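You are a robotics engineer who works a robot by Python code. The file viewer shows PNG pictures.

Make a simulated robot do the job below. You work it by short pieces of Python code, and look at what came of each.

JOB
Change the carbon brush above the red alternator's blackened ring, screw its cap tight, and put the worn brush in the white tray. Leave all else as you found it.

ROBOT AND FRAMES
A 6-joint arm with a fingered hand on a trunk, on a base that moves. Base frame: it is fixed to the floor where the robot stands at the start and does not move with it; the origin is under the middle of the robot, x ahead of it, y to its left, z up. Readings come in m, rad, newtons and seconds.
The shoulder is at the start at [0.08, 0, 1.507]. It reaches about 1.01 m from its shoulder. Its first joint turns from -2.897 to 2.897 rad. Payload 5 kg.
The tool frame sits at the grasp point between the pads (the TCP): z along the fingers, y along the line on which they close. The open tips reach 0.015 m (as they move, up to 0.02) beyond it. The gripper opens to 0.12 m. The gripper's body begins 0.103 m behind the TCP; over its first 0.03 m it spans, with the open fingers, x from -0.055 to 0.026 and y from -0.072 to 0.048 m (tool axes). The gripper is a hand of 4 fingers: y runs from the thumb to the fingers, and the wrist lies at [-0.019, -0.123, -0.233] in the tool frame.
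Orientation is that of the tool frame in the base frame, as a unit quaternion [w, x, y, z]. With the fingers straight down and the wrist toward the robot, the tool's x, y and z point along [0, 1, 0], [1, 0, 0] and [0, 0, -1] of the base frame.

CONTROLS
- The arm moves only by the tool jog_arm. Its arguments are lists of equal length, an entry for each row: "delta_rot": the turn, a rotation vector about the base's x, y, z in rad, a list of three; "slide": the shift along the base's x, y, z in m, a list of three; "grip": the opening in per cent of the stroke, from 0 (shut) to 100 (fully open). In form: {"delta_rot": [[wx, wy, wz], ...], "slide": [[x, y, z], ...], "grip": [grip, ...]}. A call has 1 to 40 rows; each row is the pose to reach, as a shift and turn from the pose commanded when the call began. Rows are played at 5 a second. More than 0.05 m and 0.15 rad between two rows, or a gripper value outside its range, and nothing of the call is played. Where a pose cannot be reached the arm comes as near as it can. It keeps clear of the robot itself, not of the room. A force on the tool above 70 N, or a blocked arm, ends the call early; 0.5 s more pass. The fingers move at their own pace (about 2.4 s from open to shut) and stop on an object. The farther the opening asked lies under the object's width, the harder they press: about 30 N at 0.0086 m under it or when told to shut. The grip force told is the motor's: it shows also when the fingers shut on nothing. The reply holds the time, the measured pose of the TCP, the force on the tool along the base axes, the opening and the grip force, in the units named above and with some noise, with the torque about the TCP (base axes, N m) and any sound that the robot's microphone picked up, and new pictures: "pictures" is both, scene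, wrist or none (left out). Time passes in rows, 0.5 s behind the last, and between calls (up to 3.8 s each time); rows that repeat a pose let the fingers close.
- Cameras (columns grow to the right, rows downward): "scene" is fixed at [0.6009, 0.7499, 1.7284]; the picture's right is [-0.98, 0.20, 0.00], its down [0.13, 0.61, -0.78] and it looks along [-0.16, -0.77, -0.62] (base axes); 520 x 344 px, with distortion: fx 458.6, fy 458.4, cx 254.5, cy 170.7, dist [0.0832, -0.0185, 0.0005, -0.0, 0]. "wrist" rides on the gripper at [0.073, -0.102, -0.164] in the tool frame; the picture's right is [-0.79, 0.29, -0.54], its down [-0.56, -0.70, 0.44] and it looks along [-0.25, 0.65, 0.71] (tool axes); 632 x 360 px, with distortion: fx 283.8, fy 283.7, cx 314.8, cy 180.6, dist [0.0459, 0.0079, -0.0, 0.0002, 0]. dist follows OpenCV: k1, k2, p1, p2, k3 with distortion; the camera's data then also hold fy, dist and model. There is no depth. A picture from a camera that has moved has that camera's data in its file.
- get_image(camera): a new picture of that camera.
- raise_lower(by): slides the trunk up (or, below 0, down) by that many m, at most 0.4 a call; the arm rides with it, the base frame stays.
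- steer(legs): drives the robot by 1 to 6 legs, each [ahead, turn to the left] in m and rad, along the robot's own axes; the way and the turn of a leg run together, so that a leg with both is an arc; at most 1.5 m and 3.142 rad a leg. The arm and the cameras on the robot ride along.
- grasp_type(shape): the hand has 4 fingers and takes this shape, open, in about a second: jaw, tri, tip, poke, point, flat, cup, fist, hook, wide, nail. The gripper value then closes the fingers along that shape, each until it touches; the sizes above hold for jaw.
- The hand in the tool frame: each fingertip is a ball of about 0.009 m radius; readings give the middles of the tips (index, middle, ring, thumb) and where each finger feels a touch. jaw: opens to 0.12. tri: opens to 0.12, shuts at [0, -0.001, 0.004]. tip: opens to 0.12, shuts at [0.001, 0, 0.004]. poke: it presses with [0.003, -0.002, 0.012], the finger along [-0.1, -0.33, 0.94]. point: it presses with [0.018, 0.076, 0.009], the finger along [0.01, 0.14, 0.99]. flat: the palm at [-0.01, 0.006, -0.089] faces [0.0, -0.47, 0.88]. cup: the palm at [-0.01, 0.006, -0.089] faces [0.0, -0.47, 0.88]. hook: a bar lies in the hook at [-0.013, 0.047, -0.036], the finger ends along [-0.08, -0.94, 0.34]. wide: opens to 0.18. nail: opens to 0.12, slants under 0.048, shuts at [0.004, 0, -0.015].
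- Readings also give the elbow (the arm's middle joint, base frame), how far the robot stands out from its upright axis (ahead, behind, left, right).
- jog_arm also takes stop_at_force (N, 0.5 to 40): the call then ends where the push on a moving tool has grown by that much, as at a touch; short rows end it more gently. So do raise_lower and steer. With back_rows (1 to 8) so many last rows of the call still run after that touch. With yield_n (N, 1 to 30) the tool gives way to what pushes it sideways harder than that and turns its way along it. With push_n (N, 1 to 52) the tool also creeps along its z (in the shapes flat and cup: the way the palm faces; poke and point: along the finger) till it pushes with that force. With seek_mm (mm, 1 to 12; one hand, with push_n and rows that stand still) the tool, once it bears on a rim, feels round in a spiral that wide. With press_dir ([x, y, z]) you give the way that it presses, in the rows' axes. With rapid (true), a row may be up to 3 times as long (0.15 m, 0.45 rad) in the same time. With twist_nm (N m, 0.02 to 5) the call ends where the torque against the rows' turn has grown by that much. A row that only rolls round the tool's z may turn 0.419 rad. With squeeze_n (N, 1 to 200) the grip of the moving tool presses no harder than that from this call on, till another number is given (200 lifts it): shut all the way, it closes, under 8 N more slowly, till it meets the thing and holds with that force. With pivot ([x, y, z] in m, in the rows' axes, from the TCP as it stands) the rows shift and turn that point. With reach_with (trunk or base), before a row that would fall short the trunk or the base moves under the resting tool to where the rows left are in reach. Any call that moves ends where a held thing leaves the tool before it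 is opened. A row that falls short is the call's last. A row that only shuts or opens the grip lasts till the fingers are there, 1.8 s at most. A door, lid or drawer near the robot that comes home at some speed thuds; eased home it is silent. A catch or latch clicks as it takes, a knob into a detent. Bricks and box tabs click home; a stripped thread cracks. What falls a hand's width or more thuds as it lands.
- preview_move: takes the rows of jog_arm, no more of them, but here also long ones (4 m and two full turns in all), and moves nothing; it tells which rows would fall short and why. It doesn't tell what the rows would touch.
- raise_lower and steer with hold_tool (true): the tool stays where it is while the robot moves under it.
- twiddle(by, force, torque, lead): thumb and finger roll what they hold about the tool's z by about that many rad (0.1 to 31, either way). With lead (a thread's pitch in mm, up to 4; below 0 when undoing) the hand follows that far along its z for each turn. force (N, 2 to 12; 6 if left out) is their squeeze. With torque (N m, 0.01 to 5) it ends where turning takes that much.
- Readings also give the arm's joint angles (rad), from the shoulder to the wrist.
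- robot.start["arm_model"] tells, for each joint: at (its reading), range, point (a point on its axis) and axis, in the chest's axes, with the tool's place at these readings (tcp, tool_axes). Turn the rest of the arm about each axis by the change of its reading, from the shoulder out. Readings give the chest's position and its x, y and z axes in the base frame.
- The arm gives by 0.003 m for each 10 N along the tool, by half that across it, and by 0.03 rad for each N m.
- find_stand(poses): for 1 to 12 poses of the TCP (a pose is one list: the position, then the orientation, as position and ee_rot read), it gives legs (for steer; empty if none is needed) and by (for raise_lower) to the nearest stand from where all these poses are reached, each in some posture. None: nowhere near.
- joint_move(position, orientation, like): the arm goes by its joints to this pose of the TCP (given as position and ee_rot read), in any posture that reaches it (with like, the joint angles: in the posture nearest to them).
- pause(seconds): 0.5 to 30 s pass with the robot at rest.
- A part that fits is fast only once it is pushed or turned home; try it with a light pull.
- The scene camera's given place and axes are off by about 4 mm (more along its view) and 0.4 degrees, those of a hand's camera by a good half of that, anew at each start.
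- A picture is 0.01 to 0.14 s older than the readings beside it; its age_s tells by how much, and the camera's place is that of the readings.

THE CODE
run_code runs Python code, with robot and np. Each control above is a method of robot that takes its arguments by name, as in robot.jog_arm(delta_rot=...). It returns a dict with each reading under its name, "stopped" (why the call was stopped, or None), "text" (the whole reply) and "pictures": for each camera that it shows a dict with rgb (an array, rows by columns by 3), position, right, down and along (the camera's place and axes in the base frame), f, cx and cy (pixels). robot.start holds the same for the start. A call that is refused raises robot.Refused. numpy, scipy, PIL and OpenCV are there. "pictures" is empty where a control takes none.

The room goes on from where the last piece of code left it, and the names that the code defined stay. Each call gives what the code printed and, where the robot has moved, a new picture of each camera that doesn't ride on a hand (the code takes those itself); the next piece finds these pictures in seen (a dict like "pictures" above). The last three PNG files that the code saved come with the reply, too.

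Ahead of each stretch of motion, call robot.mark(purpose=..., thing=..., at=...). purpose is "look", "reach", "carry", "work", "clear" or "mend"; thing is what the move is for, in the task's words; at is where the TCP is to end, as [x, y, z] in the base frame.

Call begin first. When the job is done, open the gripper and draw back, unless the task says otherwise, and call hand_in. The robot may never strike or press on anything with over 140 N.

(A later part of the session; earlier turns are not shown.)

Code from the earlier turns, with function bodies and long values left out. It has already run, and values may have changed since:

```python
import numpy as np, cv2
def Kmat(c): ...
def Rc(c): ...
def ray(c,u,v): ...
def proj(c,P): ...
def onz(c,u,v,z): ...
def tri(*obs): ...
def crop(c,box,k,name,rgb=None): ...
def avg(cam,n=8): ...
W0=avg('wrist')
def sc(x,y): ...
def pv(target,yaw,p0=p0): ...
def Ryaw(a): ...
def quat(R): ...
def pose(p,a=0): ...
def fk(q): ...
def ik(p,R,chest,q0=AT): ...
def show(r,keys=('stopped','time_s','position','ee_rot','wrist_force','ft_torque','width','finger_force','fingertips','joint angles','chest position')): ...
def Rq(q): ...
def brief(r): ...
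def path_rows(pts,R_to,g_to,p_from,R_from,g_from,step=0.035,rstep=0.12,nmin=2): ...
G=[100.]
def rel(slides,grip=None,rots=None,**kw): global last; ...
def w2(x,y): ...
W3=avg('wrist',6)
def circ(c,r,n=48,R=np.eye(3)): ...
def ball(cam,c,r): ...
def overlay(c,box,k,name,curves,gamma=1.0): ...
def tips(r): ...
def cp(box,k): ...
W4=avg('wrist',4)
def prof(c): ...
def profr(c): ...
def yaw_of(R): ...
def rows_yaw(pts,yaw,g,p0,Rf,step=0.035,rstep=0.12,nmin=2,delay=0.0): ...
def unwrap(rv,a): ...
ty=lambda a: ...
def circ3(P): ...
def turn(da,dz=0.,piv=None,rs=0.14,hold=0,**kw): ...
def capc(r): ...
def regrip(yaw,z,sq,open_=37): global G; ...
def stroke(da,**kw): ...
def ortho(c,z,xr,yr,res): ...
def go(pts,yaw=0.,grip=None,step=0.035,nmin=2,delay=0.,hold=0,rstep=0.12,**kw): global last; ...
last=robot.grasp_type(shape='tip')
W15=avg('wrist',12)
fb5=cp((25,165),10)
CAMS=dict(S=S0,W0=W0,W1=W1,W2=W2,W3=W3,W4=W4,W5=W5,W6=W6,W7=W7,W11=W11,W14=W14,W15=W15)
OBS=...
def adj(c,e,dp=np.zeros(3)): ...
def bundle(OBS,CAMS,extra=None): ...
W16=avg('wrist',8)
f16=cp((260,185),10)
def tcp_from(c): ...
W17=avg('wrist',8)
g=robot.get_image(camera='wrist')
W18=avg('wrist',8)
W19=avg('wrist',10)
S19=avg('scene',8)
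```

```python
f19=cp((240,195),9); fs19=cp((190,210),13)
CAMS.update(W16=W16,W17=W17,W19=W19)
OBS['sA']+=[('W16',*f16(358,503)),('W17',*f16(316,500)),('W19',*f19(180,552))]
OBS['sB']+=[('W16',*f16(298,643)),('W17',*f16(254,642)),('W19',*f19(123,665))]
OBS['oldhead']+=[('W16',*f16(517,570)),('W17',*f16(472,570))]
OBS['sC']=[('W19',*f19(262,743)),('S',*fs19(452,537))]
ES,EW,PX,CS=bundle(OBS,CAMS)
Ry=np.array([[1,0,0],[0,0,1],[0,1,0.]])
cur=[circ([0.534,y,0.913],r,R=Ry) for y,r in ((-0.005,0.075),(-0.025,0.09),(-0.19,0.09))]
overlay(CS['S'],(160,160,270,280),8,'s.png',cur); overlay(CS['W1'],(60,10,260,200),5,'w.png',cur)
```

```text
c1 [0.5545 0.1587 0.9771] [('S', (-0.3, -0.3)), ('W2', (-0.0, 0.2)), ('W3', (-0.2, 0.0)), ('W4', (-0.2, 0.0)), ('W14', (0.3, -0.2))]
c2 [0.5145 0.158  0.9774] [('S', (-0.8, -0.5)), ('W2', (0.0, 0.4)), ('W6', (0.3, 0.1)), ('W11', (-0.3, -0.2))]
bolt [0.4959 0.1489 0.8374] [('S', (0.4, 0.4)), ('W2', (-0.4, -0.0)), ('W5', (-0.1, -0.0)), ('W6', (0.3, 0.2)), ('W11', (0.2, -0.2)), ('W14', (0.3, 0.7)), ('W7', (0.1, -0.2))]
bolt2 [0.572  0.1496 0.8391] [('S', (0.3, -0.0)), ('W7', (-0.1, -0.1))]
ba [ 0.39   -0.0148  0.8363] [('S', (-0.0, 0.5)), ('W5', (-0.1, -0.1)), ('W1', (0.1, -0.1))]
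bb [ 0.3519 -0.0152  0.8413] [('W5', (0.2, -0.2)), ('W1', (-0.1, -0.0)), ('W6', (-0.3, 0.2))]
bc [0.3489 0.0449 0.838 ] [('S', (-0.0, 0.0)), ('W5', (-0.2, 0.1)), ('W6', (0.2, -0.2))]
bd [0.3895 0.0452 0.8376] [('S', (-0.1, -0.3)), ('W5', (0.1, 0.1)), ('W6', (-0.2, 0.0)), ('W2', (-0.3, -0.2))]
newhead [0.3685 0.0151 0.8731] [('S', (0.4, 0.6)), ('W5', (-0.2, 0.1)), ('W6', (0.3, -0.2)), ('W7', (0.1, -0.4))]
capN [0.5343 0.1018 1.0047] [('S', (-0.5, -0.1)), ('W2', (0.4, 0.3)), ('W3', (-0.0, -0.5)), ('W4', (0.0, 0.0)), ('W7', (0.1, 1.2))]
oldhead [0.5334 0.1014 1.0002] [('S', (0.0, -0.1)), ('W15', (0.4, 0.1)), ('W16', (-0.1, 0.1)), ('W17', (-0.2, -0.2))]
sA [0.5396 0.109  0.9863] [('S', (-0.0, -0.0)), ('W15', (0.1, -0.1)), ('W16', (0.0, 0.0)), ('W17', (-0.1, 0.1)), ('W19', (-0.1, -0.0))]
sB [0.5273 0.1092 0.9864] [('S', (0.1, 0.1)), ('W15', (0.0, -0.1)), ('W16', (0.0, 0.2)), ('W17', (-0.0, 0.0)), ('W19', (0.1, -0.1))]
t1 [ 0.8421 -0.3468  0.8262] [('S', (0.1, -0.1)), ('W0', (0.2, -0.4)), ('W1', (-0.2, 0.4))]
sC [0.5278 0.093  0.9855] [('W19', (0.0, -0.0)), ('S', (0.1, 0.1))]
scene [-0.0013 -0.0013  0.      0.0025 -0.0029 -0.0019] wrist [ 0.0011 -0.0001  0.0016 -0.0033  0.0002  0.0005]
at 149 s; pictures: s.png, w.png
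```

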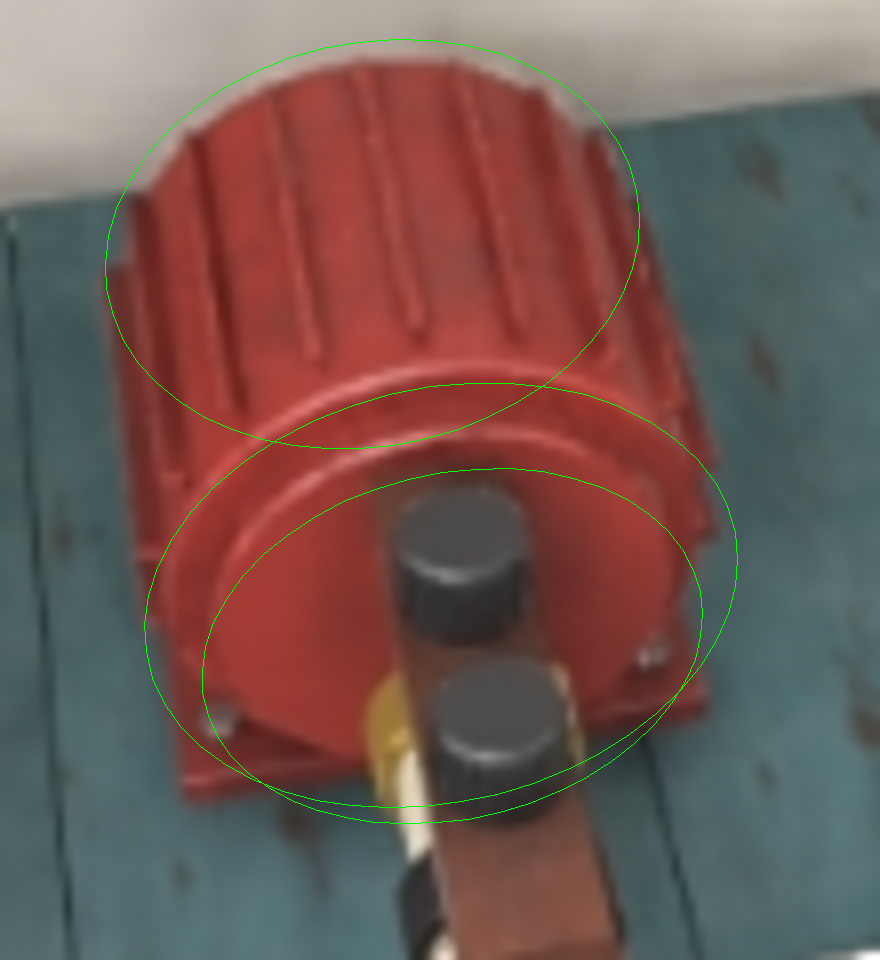

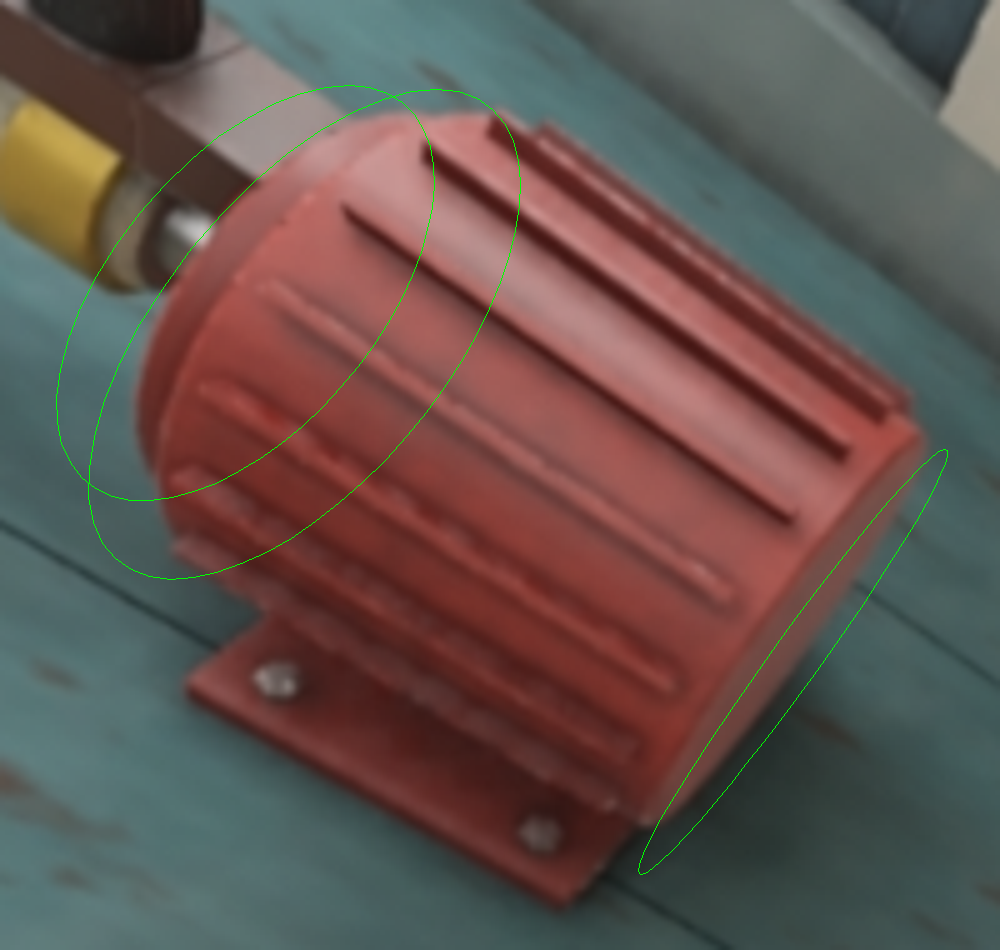

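```python
p=np.array(last['position'])
pts=[[0.47,0.112,1.065],[0.392,0.125,1.0],[0.39,0.125,0.893]]
rows=rows_yaw(pts,0.0,0,p,Rq(last['ee_rot'])); t=robot.preview_move(**rows)['text']; print(t)
if t.startswith('every'):
    go(pts,step=0.035)
    W20=avg('wrist',6); crop(W20,(0,0,632,360),2,'w0.png')
    rel([[0,0,-0.004*k] for k in range(1,7)],stop_at_force=1.5)
    W21=avg('wrist',6); crop(W21,(200,150,420,350),5,'w.png')
```

```text
every row is in reach
fingertips at the last pose, as now bent (base frame): [[0.401, 0.127, 0.889], [0.387, 0.114, 0.963], [0.385, 0.092, 0.972], [0.377, 0.125, 0.891]]
stopped=None; time_s=151.6; position=[0.3903, 0.1237, 0.8932]; ee_rot=[-0.002, 0.708, 0.706, -0.002]; wrist_force=[0.0, -0.3, 0.4]; ft_torque=[0.0, 0.03, -0.02]; width=0.0066; finger_force=8.2
    fingertips: [[0.0024, 0.0111, 0.0056], [-0.0107, -0.0029, -0.0687], [-0.0324, -0.0044, -0.0782], [0.0014, -0.014, 0.0027]]
    touch: [[0.0044, 0.0053, 0.0031], -, -, [0.0031, -0.0063, 0.0023]]
    joint angles: [-0.293, -0.04, 0.0, 1.799, -0.192, -1.148, 0.319]
    joints allow a turn about the tool's z of: [1.745, -2.618]
stopped=stopped in row 6: the force on the tool changed by as much as was asked; the commanded pose now lies on the row's line, as far along as the tool got; time_s=153.5; position=[0.3895, 0.1246, 0.8754]; ee_rot=[-0.002, 0.707, 0.707, -0.002]; wrist_force=[0.3, -0.6, 0.4]; ft_torque=[-0.04, 0.03, -0.03]; width=0.0059; finger_force=7.6
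    fingertips: [[0.0024, 0.0111, 0.0056], [-0.0107, -0.0029, -0.0687], [-0.0324, -0.0044, -0.0782], [-0.0005, -0.013, 0.0035]]
    touch: [[0.0036, 0.0048, 0.0042], -, -, [0.0018, -0.0057, 0.0032]]
    joint angles: [-0.295, -0.044, 0.0, 1.751, -0.197, -1.094, 0.332]
    joints allow a turn about the tool's z of: [1.92, -3.142]
    stopped in row 6: the force on the tool changed by as much as was asked; the commanded pose now lies on the row's line, as far along as the tool got
at 154 s; pictures: scene, w0.png, w.png
```

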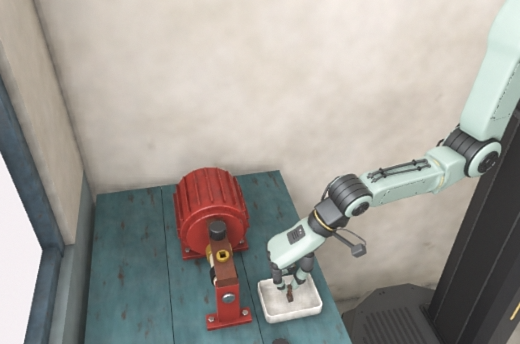

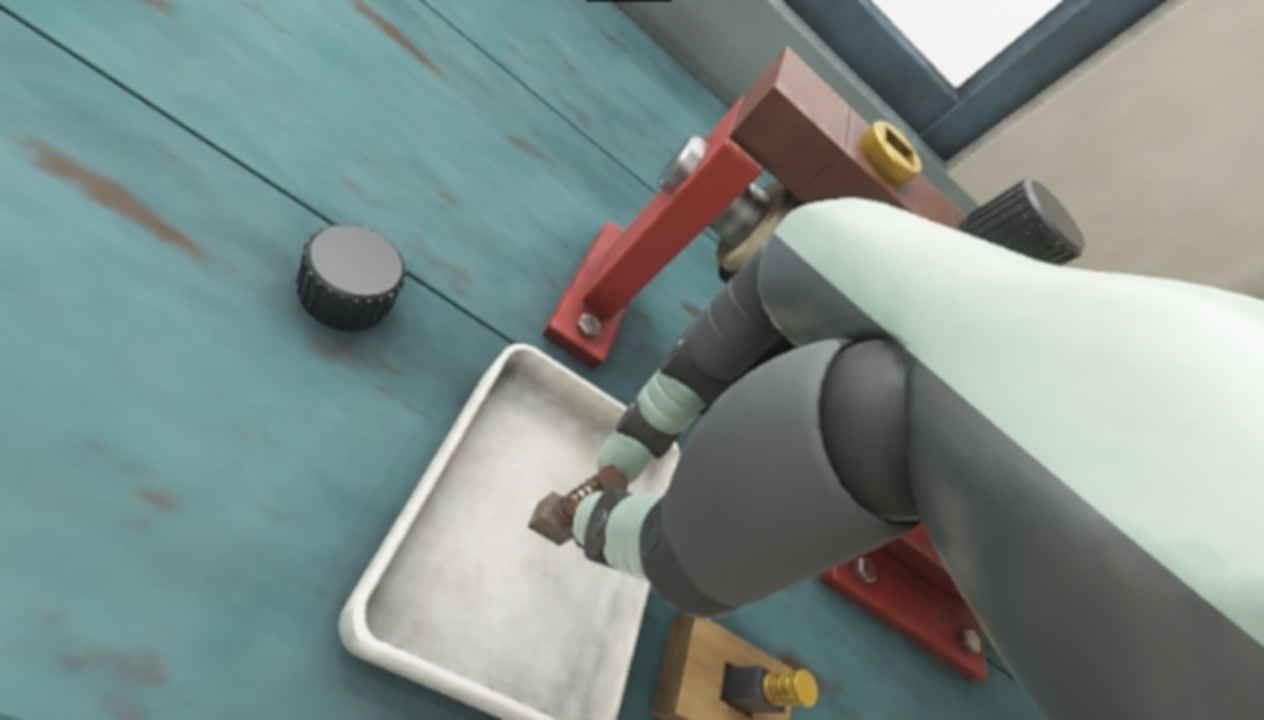

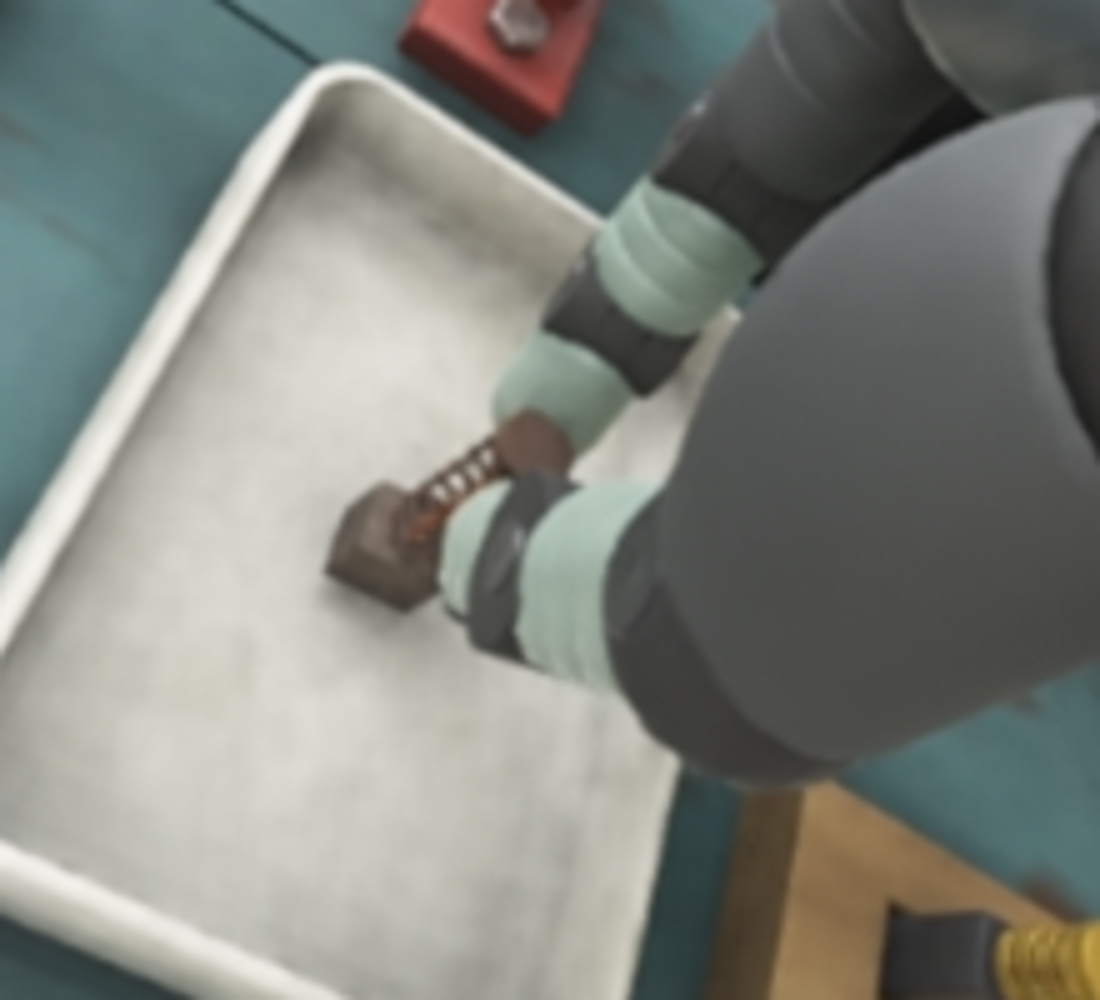

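```python
robot.mark(purpose='clear',thing='worn carbon brush',at=[0.39,0.125,0.905])
rel([[0,0,0]],grip=28)
robot.mark(purpose='reach',thing='new carbon brush',at=[0.3685,0.0141,0.869])
go([[0.39,0.124,0.915],[0.3685,0.0145,0.915],[0.3685,0.0145,0.90]],step=0.025,hold=2)
W22=avg('wrist',12); overlay(W22,(240,200,360,320),9,'w.png',[],0.7)
overlay(W20,(320,300,420,360),12,'w0.png',[],0.7)
S22=avg('scene',8); crop(S22,(240,210,340,330),8,'s.png')
```

```text
stopped=None; time_s=155.2; position=[0.3894, 0.1244, 0.8756]; ee_rot=[-0.002, 0.708, 0.706, -0.002]; wrist_force=[0.0, 0.0, 0.7]; ft_torque=[0.02, 0.01, -0.01]; width=0.0361; finger_force=0.1
    mean force: [0.19, 0.15, 0.08]
    fingertips: [[0.0011, 0.0262, 0.0054], [-0.0118, -0.0036, -0.057], [-0.0331, -0.0078, -0.0658], [0.0001, -0.0271, 0.0029]]
    joint angles: [-0.295, -0.044, 0.0, 1.751, -0.197, -1.096, 0.332]
    joints allow a turn about the tool's z of: [1.92, -3.142]
stopped=None; time_s=157.5; position=[0.3671, 0.015, 0.8999]; ee_rot=[0.001, 0.707, 0.707, 0.003]; wrist_force=[-0.5, -0.6, -0.1]; ft_torque=[-0.01, -0.03, 0.02]; width=0.0361; finger_force=0.0
    mean force: [0.11, -0.29, -0.31]
    fingertips: [[0.0011, 0.0262, 0.0054], [-0.0113, -0.0039, -0.0552], [-0.0334, -0.0084, -0.0651], [0.0001, -0.0271, 0.0029]]
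    joint angles: [0.014, -0.136, 0.0, 1.911, 0.01, -1.126, -0.014]
    joints allow a turn about the tool's z of: [1.745, -1.92]
at 158 s; pictures: scene, w.png, w0.png, s.png
```

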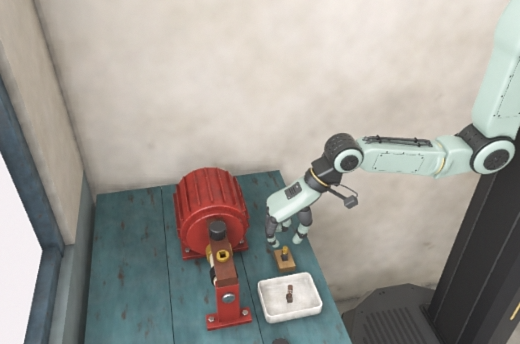

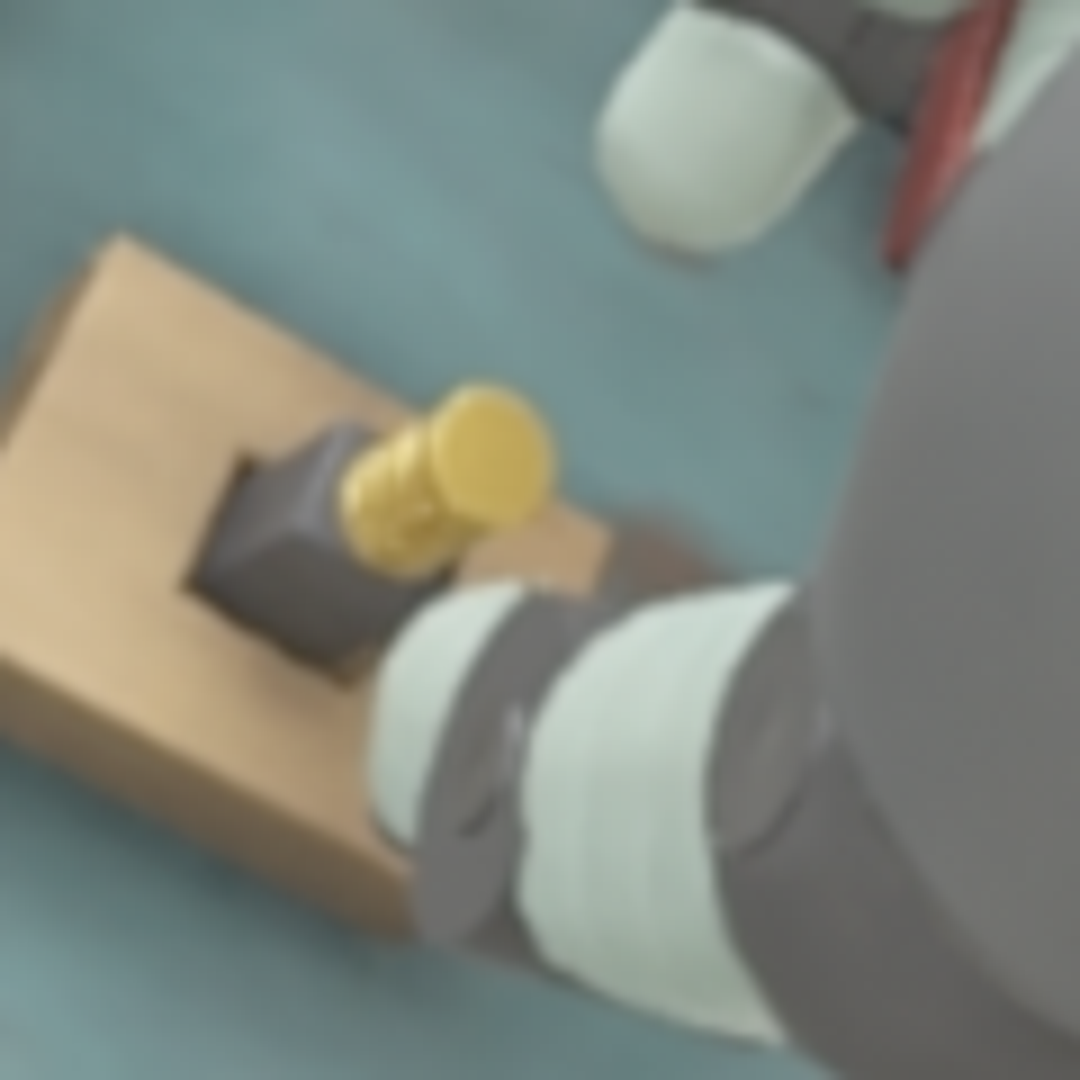

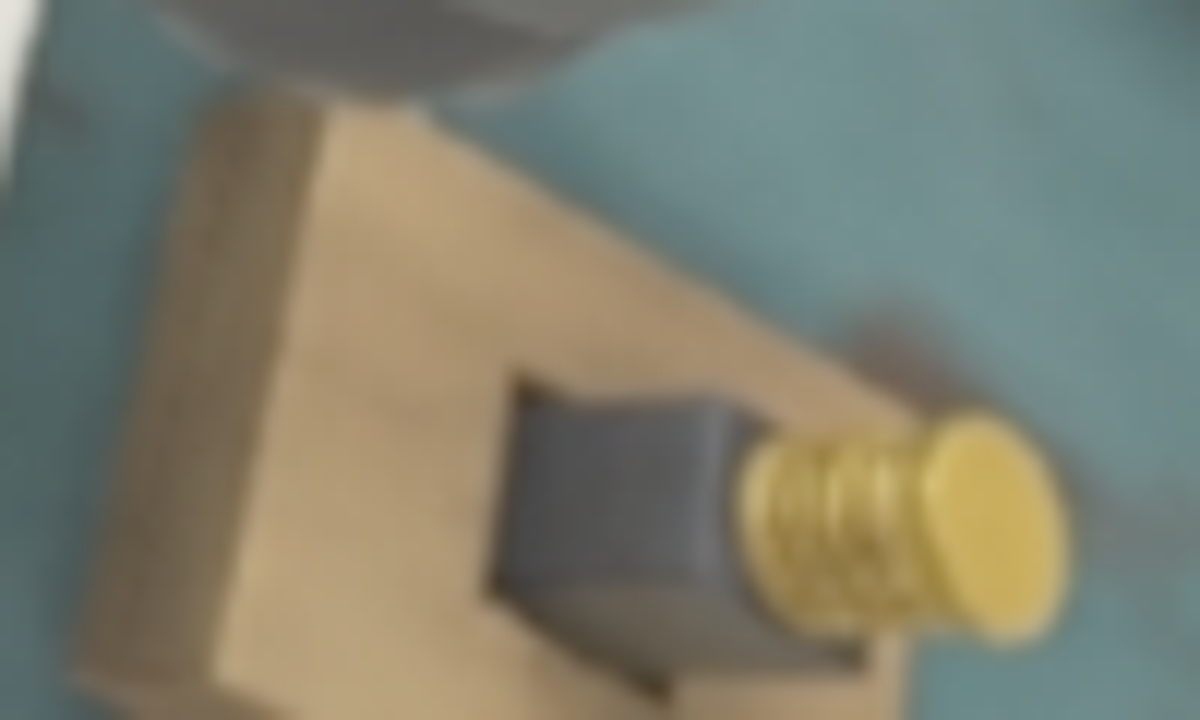

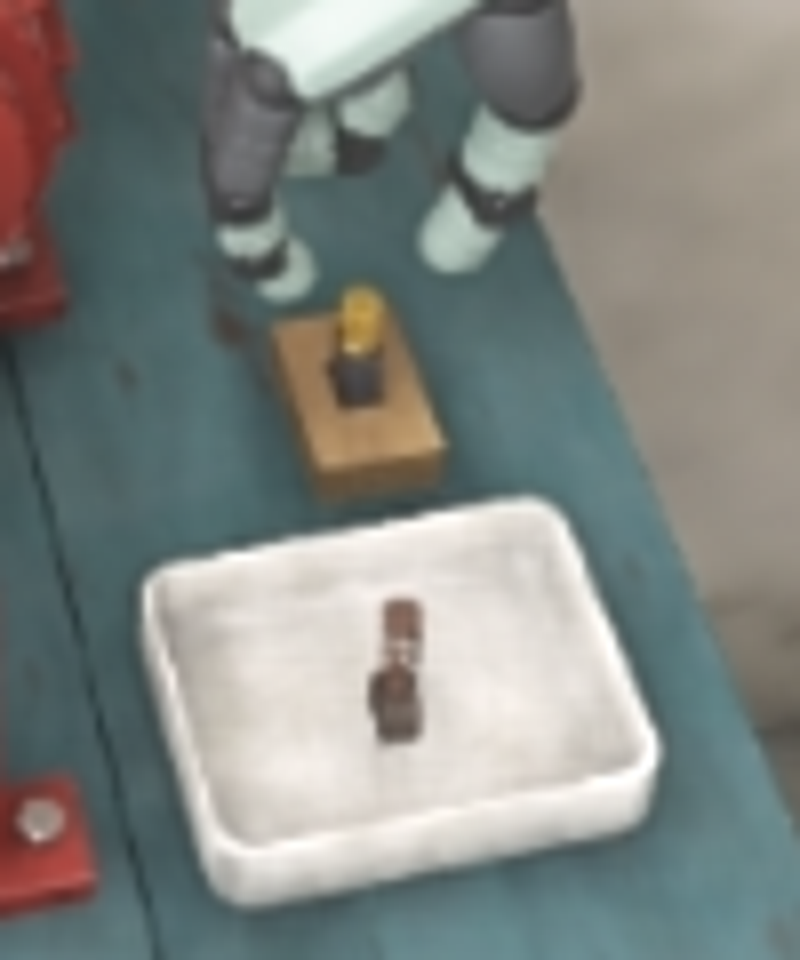

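```python
f22=cp((240,200),9); f20=cp((320,300),12)
CAMS.update(W20=W20,W22=W22)
OBS['newhead']+=[('W22',*f22(492,457)),('W20',*f20(995,528))]
OBS['bd']+=[('W22',*f22(122,230))]; OBS['ba']+=[('W22',*f22(612,533))]; OBS['bc']+=[('W20',*f20(215,682))]
OBS['hA']=[('W22',*f22(245,452)),('W20',*f20(517,372)),('W5',*fb5(788,432))]
OBS['hB']=[('W22',*f22(183,587)),('W20',*f20(482,595))]
OBS['hC']=[('W22',*f22(350,687)),('W20',*f20(667,703)),('W5',*fb5(462,388))]
OBS['kA']=[('W22',*f22(345,422)),('W20',*f20(722,400)),('W5',*fb5(757,345))]
OBS['kB']=[('W22',*f22(300,535)),('W20',*f20(700,580))]
OBS['kC']=[('W20',*f20(865,668)),('W5',*fb5(487,305))]
OBS['c1']+=[('W20',*w2(787,45))]; OBS['bolt']+=[('W20',*w2(588,325))]
ES,EW,PX,CS=bundle(OBS,CAMS)
print(CS['W22']['position']-adj(W22,EW)['position'])
```

```text
c1 [0.5539 0.1586 0.9785] [('S', (-0.1, -0.7)), ('W2', (-0.2, -0.1)), ('W3', (-0.2, 0.0)), ('W4', (-0.1, -0.0)), ('W14', (0.6, -0.2)), ('W20', (-0.1, 0.3))]
c2 [0.5145 0.1579 0.9777] [('S', (-0.8, -0.4)), ('W2', (0.0, 0.5)), ('W6', (0.3, 0.1)), ('W11', (-0.3, -0.2))]
bolt [0.4959 0.1489 0.837 ] [('S', (0.4, 0.7)), ('W2', (-0.4, 0.3)), ('W5', (-0.2, 0.0)), ('W6', (0.2, 0.2)), ('W11', (0.1, -0.2)), ('W14', (0.1, 0.8)), ('W7', (-0.1, -0.1)), ('W20', (0.5, -0.3))]
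bolt2 [0.5719 0.1497 0.8398] [('S', (0.3, -0.0)), ('W7', (-0.1, -0.1))]
ba [ 0.3901 -0.0148  0.8371] [('S', (-0.0, 0.4)), ('W5', (-0.3, -0.1)), ('W1', (0.1, -0.3)), ('W22', (-0.2, -0.1))]
bb [ 0.352  -0.0151  0.8417] [('W5', (0.2, -0.1)), ('W1', (-0.1, -0.0)), ('W6', (-0.3, 0.3))]
bc [0.349  0.0451 0.8382] [('S', (-0.0, 0.2)), ('W5', (-0.1, 0.2)), ('W6', (0.2, -0.1)), ('W20', (0.1, 0.1))]
bd [0.3896 0.0453 0.8382] [('S', (-0.1, -0.2)), ('W5', (0.2, 0.0)), ('W6', (-0.2, -0.0)), ('W2', (-0.1, -0.2)), ('W22', (-0.0, 0.1))]
newhead [0.3694 0.015  0.8754] [('S', (0.1, 0.1)), ('W5', (-0.2, -0.0)), ('W6', (0.3, -0.2)), ('W7', (0.8, -1.3)), ('W22', (0.0, 0.2)), ('W20', (-0.3, -0.2))]
capN [0.5343 0.1018 1.0052] [('S', (-0.5, -0.1)), ('W2', (0.4, 0.3)), ('W3', (-0.0, -0.6)), ('W4', (0.1, 0.1)), ('W7', (0.1, 1.2))]
oldhead [0.5334 0.1015 1.0007] [('S', (0.1, -0.0)), ('W15', (0.4, 0.1)), ('W16', (-0.1, 0.1)), ('W17', (-0.2, -0.2))]
sA [0.5395 0.1091 0.9868] [('S', (-0.0, -0.0)), ('W15', (0.1, -0.1)), ('W16', (0.0, 0.0)), ('W17', (-0.1, 0.1)), ('W19', (-0.1, -0.0))]
sB [0.5272 0.1093 0.9869] [('S', (0.1, 0.1)), ('W15', (0.0, -0.1)), ('W16', (0.0, 0.2)), ('W17', (-0.0, 0.0)), ('W19', (0.1, -0.1))]
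t1 [ 0.8422 -0.3469  0.8259] [('S', (0.1, -0.0)), ('W0', (0.2, -0.5)), ('W1', (-0.2, 0.4))]
sC [0.5277 0.0931 0.986 ] [('W19', (0.0, -0.0)), ('S', (0.1, 0.1))]
hA [0.3769 0.0246 0.8378] [('W22', (-0.0, -0.1)), ('W20', (-0.1, -0.0)), ('W5', (-0.2, -0.1))]
hB [0.3621 0.0247 0.8382] [('W22', (-0.1, 0.1)), ('W20', (0.1, -0.1))]
hC [0.3625 0.0052 0.8363] [('W22', (-0.1, 0.2)), ('W20', (0.4, 0.2)), ('W5', (0.4, 0.3))]
kA [0.3749 0.0226 0.8573] [('W22', (0.1, -0.1)), ('W20', (-0.3, -0.2)), ('W5', (-0.4, -0.3))]
kB [0.3636 0.0222 0.857 ] [('W22', (0.1, -0.1)), ('W20', (-0.1, 0.1))]
kC [0.3641 0.0071 0.8572] [('W20', (0.1, 0.1)), ('W5', (0.1, 0.1))]
scene [-0.0009 -0.0015  0.0005  0.0024 -0.0024 -0.0012] wrist [ 0.0013 -0.0003  0.0019 -0.0028  0.0009  0.    ]
[-0.0003  0.     -0.0001]
at 158 s; pictures: none, as the robot has not moved
```

```python
p=np.array(last['position']); d=np.array([0.370,0.0138,0.8738])-p
rel([d*[0.5,0.5,0.25],d*[1,1,0.55],d*[1,1,0.85],d,d,d],grip=21,stop_at_force=4)
print(tips(last))
W23=avg('wrist',12); 
H=np.array([0.3694,0.015,0.8754]);T=tips(last);c=adj(W23,EW)
overlay(c,(250,190,360,300),10,'w.png',[circ(H,0.0058),ball(c,T[0],0.009),ball(c,T[3],0.009),[PX['hA']],[PX['hB']],[PX['bd']],[PX['kA']],[PX['kB']]],0.7)
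```

```text
stopped=None; time_s=159.2; position=[0.3713, 0.0136, 0.8726]; ee_rot=[0.001, 0.707, 0.707, 0.003]; wrist_force=[-0.3, -0.7, -0.3]; ft_torque=[0.02, 0.02, 0.01]; width=0.0247; finger_force=0.1
    mean force: [-0.22, 0.23, -0.06]
    fingertips: [[0.0009, 0.0211, 0.0053], [-0.0113, -0.0039, -0.0552], [-0.0335, -0.009, -0.0653], [0.0, -0.0225, 0.0036]]
    joint angles: [0.017, -0.131, 0.0, 1.829, 0.014, -1.047, -0.019]
    joints allow a turn about the tool's z of: [1.92, -2.269]
[[ 0.3924  0.0145  0.8674]
 [ 0.3671  0.0021  0.9277]
 [ 0.3619 -0.0201  0.9378]
 [ 0.3488  0.0136  0.8689]]
at 159 s; pictures: scene, w.png
```

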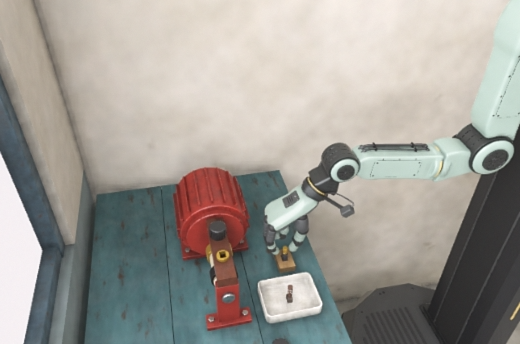

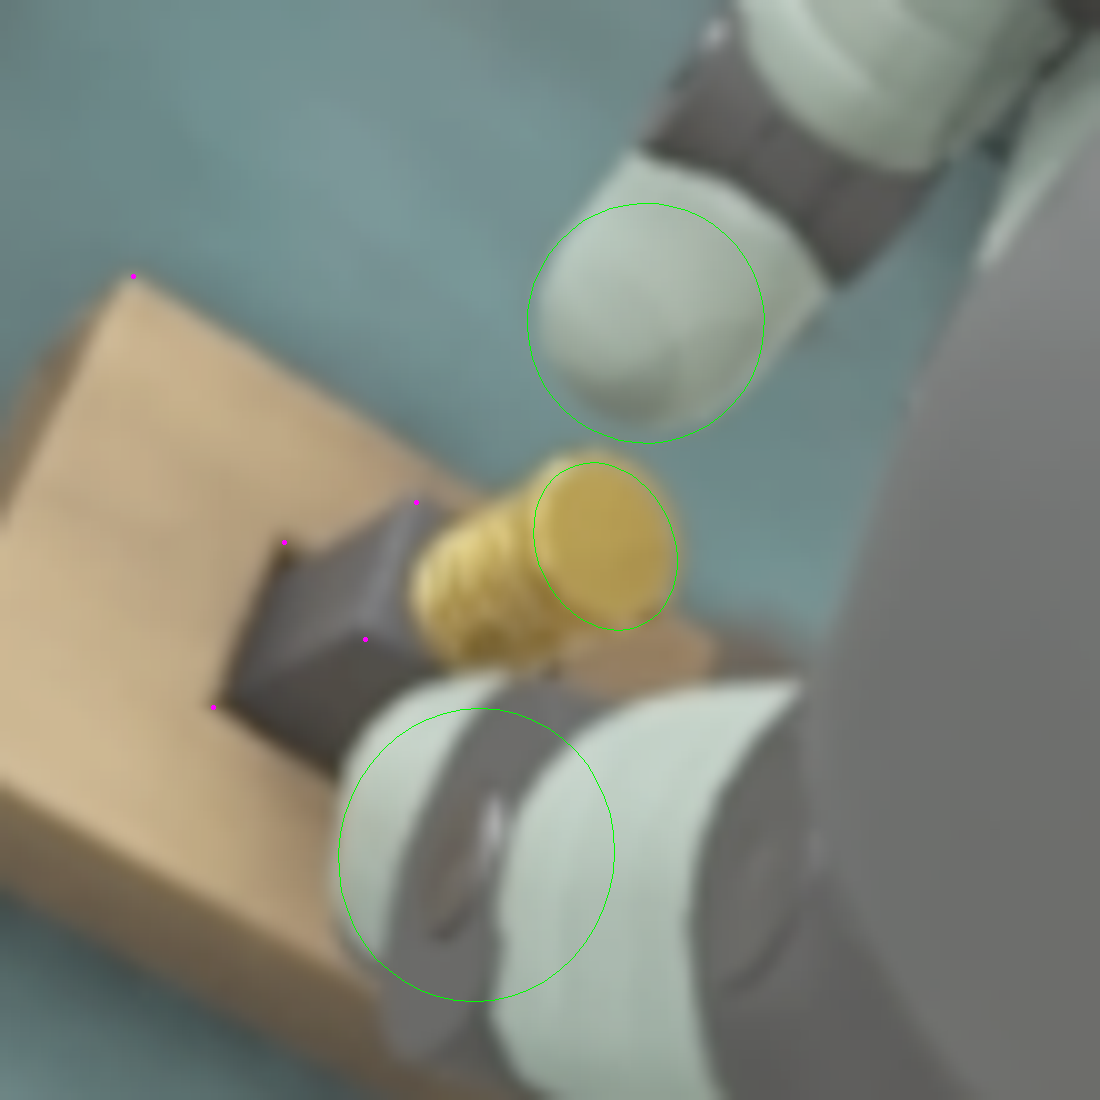

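```python
last=robot.jog_arm(slide=[[-0.0013,0.0012,0.0002]]*5,delta_rot=[[0,0,0]]*5,grip=[21,21,0,0,0],squeeze_n=12); G[0]=0; brief(last)
print(tips(last))
W24=avg('wrist',12); T=tips(last);c=adj(W24,EW)
overlay(c,(250,190,360,300),10,'w.png',[circ(H,0.0058),[PX['hA']],[PX['hB']],[PX['bd']],[PX['kA']],[PX['kB']]],0.7)
```

```text
stopped=None; time_s=161.7; position=[0.371, 0.0153, 0.8751]; ee_rot=[0.001, 0.707, 0.707, 0.003]; wrist_force=[0.6, 0.6, -0.3]; ft_torque=[0.03, 0.0, 0.01]; width=0.0066; finger_force=11.9
    mean force: [-0.04, -0.01, 0.19]
    fingertips: [[0.0021, 0.0113, 0.0052], [-0.0112, -0.0044, -0.0674], [-0.033, -0.0081, -0.0747], [-0.0006, -0.014, 0.0026]]
    touch: [[0.0013, 0.0045, 0.0047], -, -, [-0.0001, -0.0072, 0.0035]]
    joint angles: [0.014, -0.134, 0.0, 1.834, 0.01, -1.049, -0.014]
    joints allow a turn about the tool's z of: [1.92, -2.269]
[[ 0.3823  0.0174  0.87  ]
 [ 0.3662  0.0039  0.9424]
 [ 0.3625 -0.0179  0.9497]
 [ 0.357   0.0147  0.8724]]
at 162 s; pictures: scene, w.png
```

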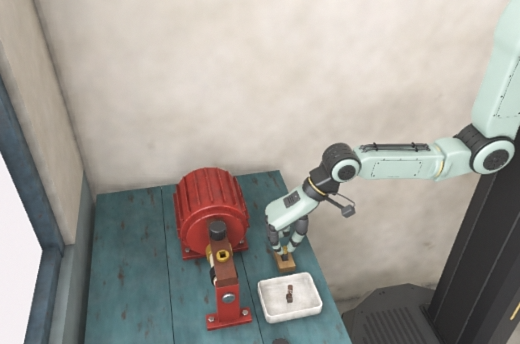

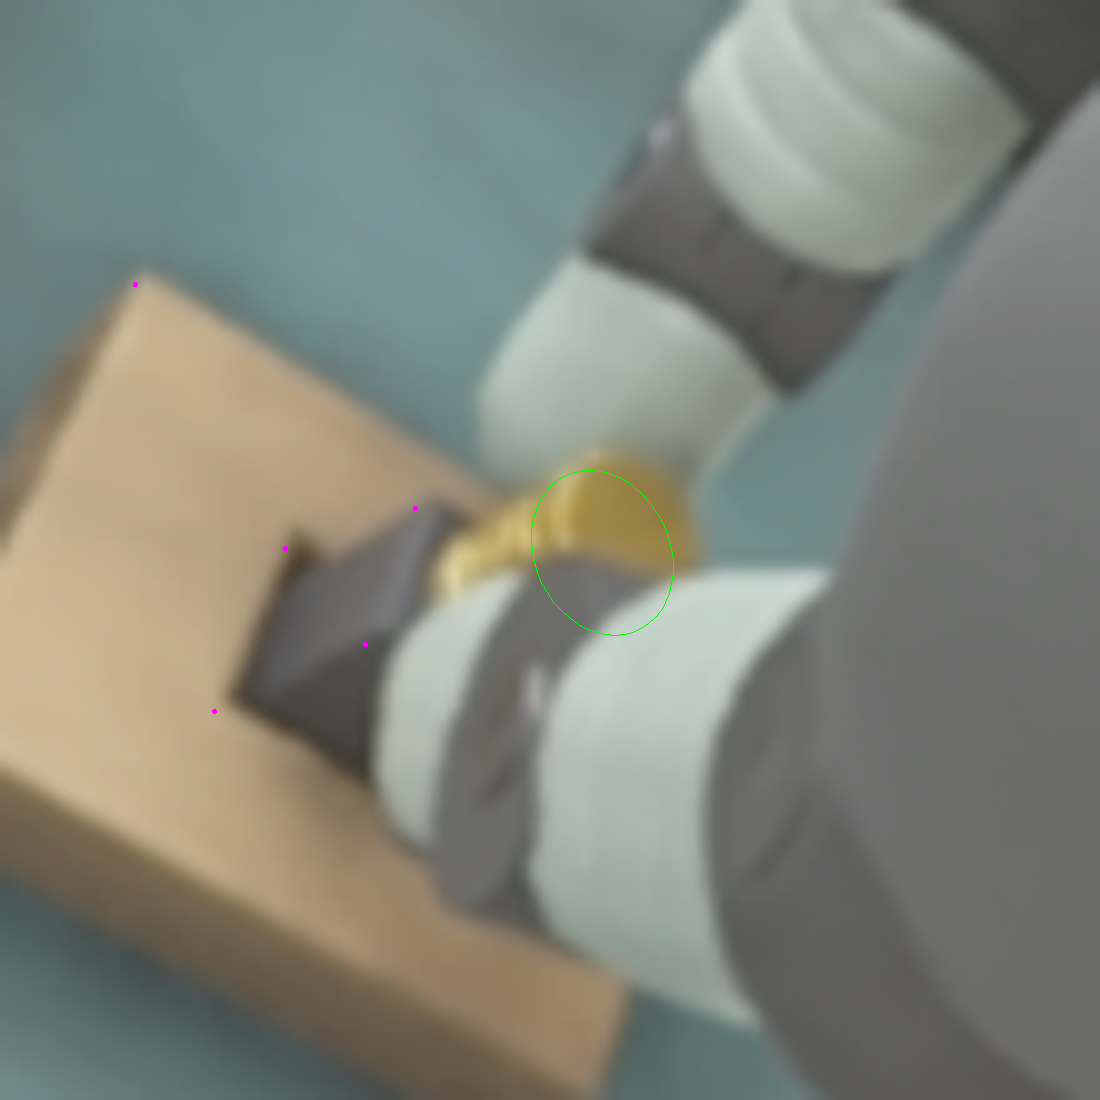

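```python
robot.mark(purpose='carry',thing='new carbon brush',at=[0.5345,0.1005,1.0])
rel([[0,0,z] for z in (0.003,0.008,0.014,0.021,0.03)],stop_at_force=6)
W25=avg('wrist',12); overlay(W25,(250,205,340,295),12,'w0.png',[],0.7)
if last['stopped'] is None and last['touch'][0] is not None:
    p=np.array(last['position'])
    go([[p[0]+0.005,p[1]+0.003,1.0],[0.44,0.06,1.075],[0.5345,0.1005,1.075],[0.5345,0.1005,1.05]],step=0.03,hold=3)
    W26=avg('wrist',16); overlay(W26,(240,205,340,305),11,'w.png',[],0.7)
    S26=avg('scene',16); overlay(S26,(195,215,250,275),16,'s.png',[],0.7)
```

```text
stopped=None; time_s=163.4; position=[0.3715, 0.0151, 0.9044]; ee_rot=[0.001, 0.707, 0.707, 0.003]; wrist_force=[-0.1, -0.3, -0.5]; ft_torque=[0.01, 0.02, 0.05]; width=0.0065; finger_force=11.7
    fingertips: [[0.0021, 0.0113, 0.0052], [-0.0109, -0.0041, -0.0688], [-0.0323, -0.0049, -0.0783], [-0.0006, -0.014, 0.0026]]
    touch: [[0.0004, 0.005, 0.0047], -, -, [0.0005, -0.0071, 0.0035]]
    joint angles: [0.014, -0.131, 0.0, 1.92, 0.01, -1.138, -0.012]
    joints allow a turn about the tool's z of: [1.745, -1.92]
stopped=None; time_s=166.8; position=[0.5337, 0.1006, 1.0487]; ee_rot=[-0.001, 0.708, 0.707, 0.001]; wrist_force=[-0.2, 0.3, -0.1]; ft_torque=[-0.01, 0.02, 0.0]; width=0.0067; finger_force=12.6
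    mean force: [0.11, 0.05, -0.32]
    fingertips: [[0.0021, 0.0113, 0.0052], [-0.0109, -0.0041, -0.0688], [-0.0323, -0.0049, -0.0783], [0.0014, -0.0141, 0.0026]]
    touch: [[0.0011, 0.0053, 0.0052], -, -, [0.0007, -0.0067, 0.003]]
    joint angles: [-0.164, 0.372, 0.0, 1.73, -0.098, -1.463, 0.145]
    joints allow a turn about the tool's z of: [1.571, -2.269]
at 167 s; pictures: scene, w0.png, w.png, s.png
```

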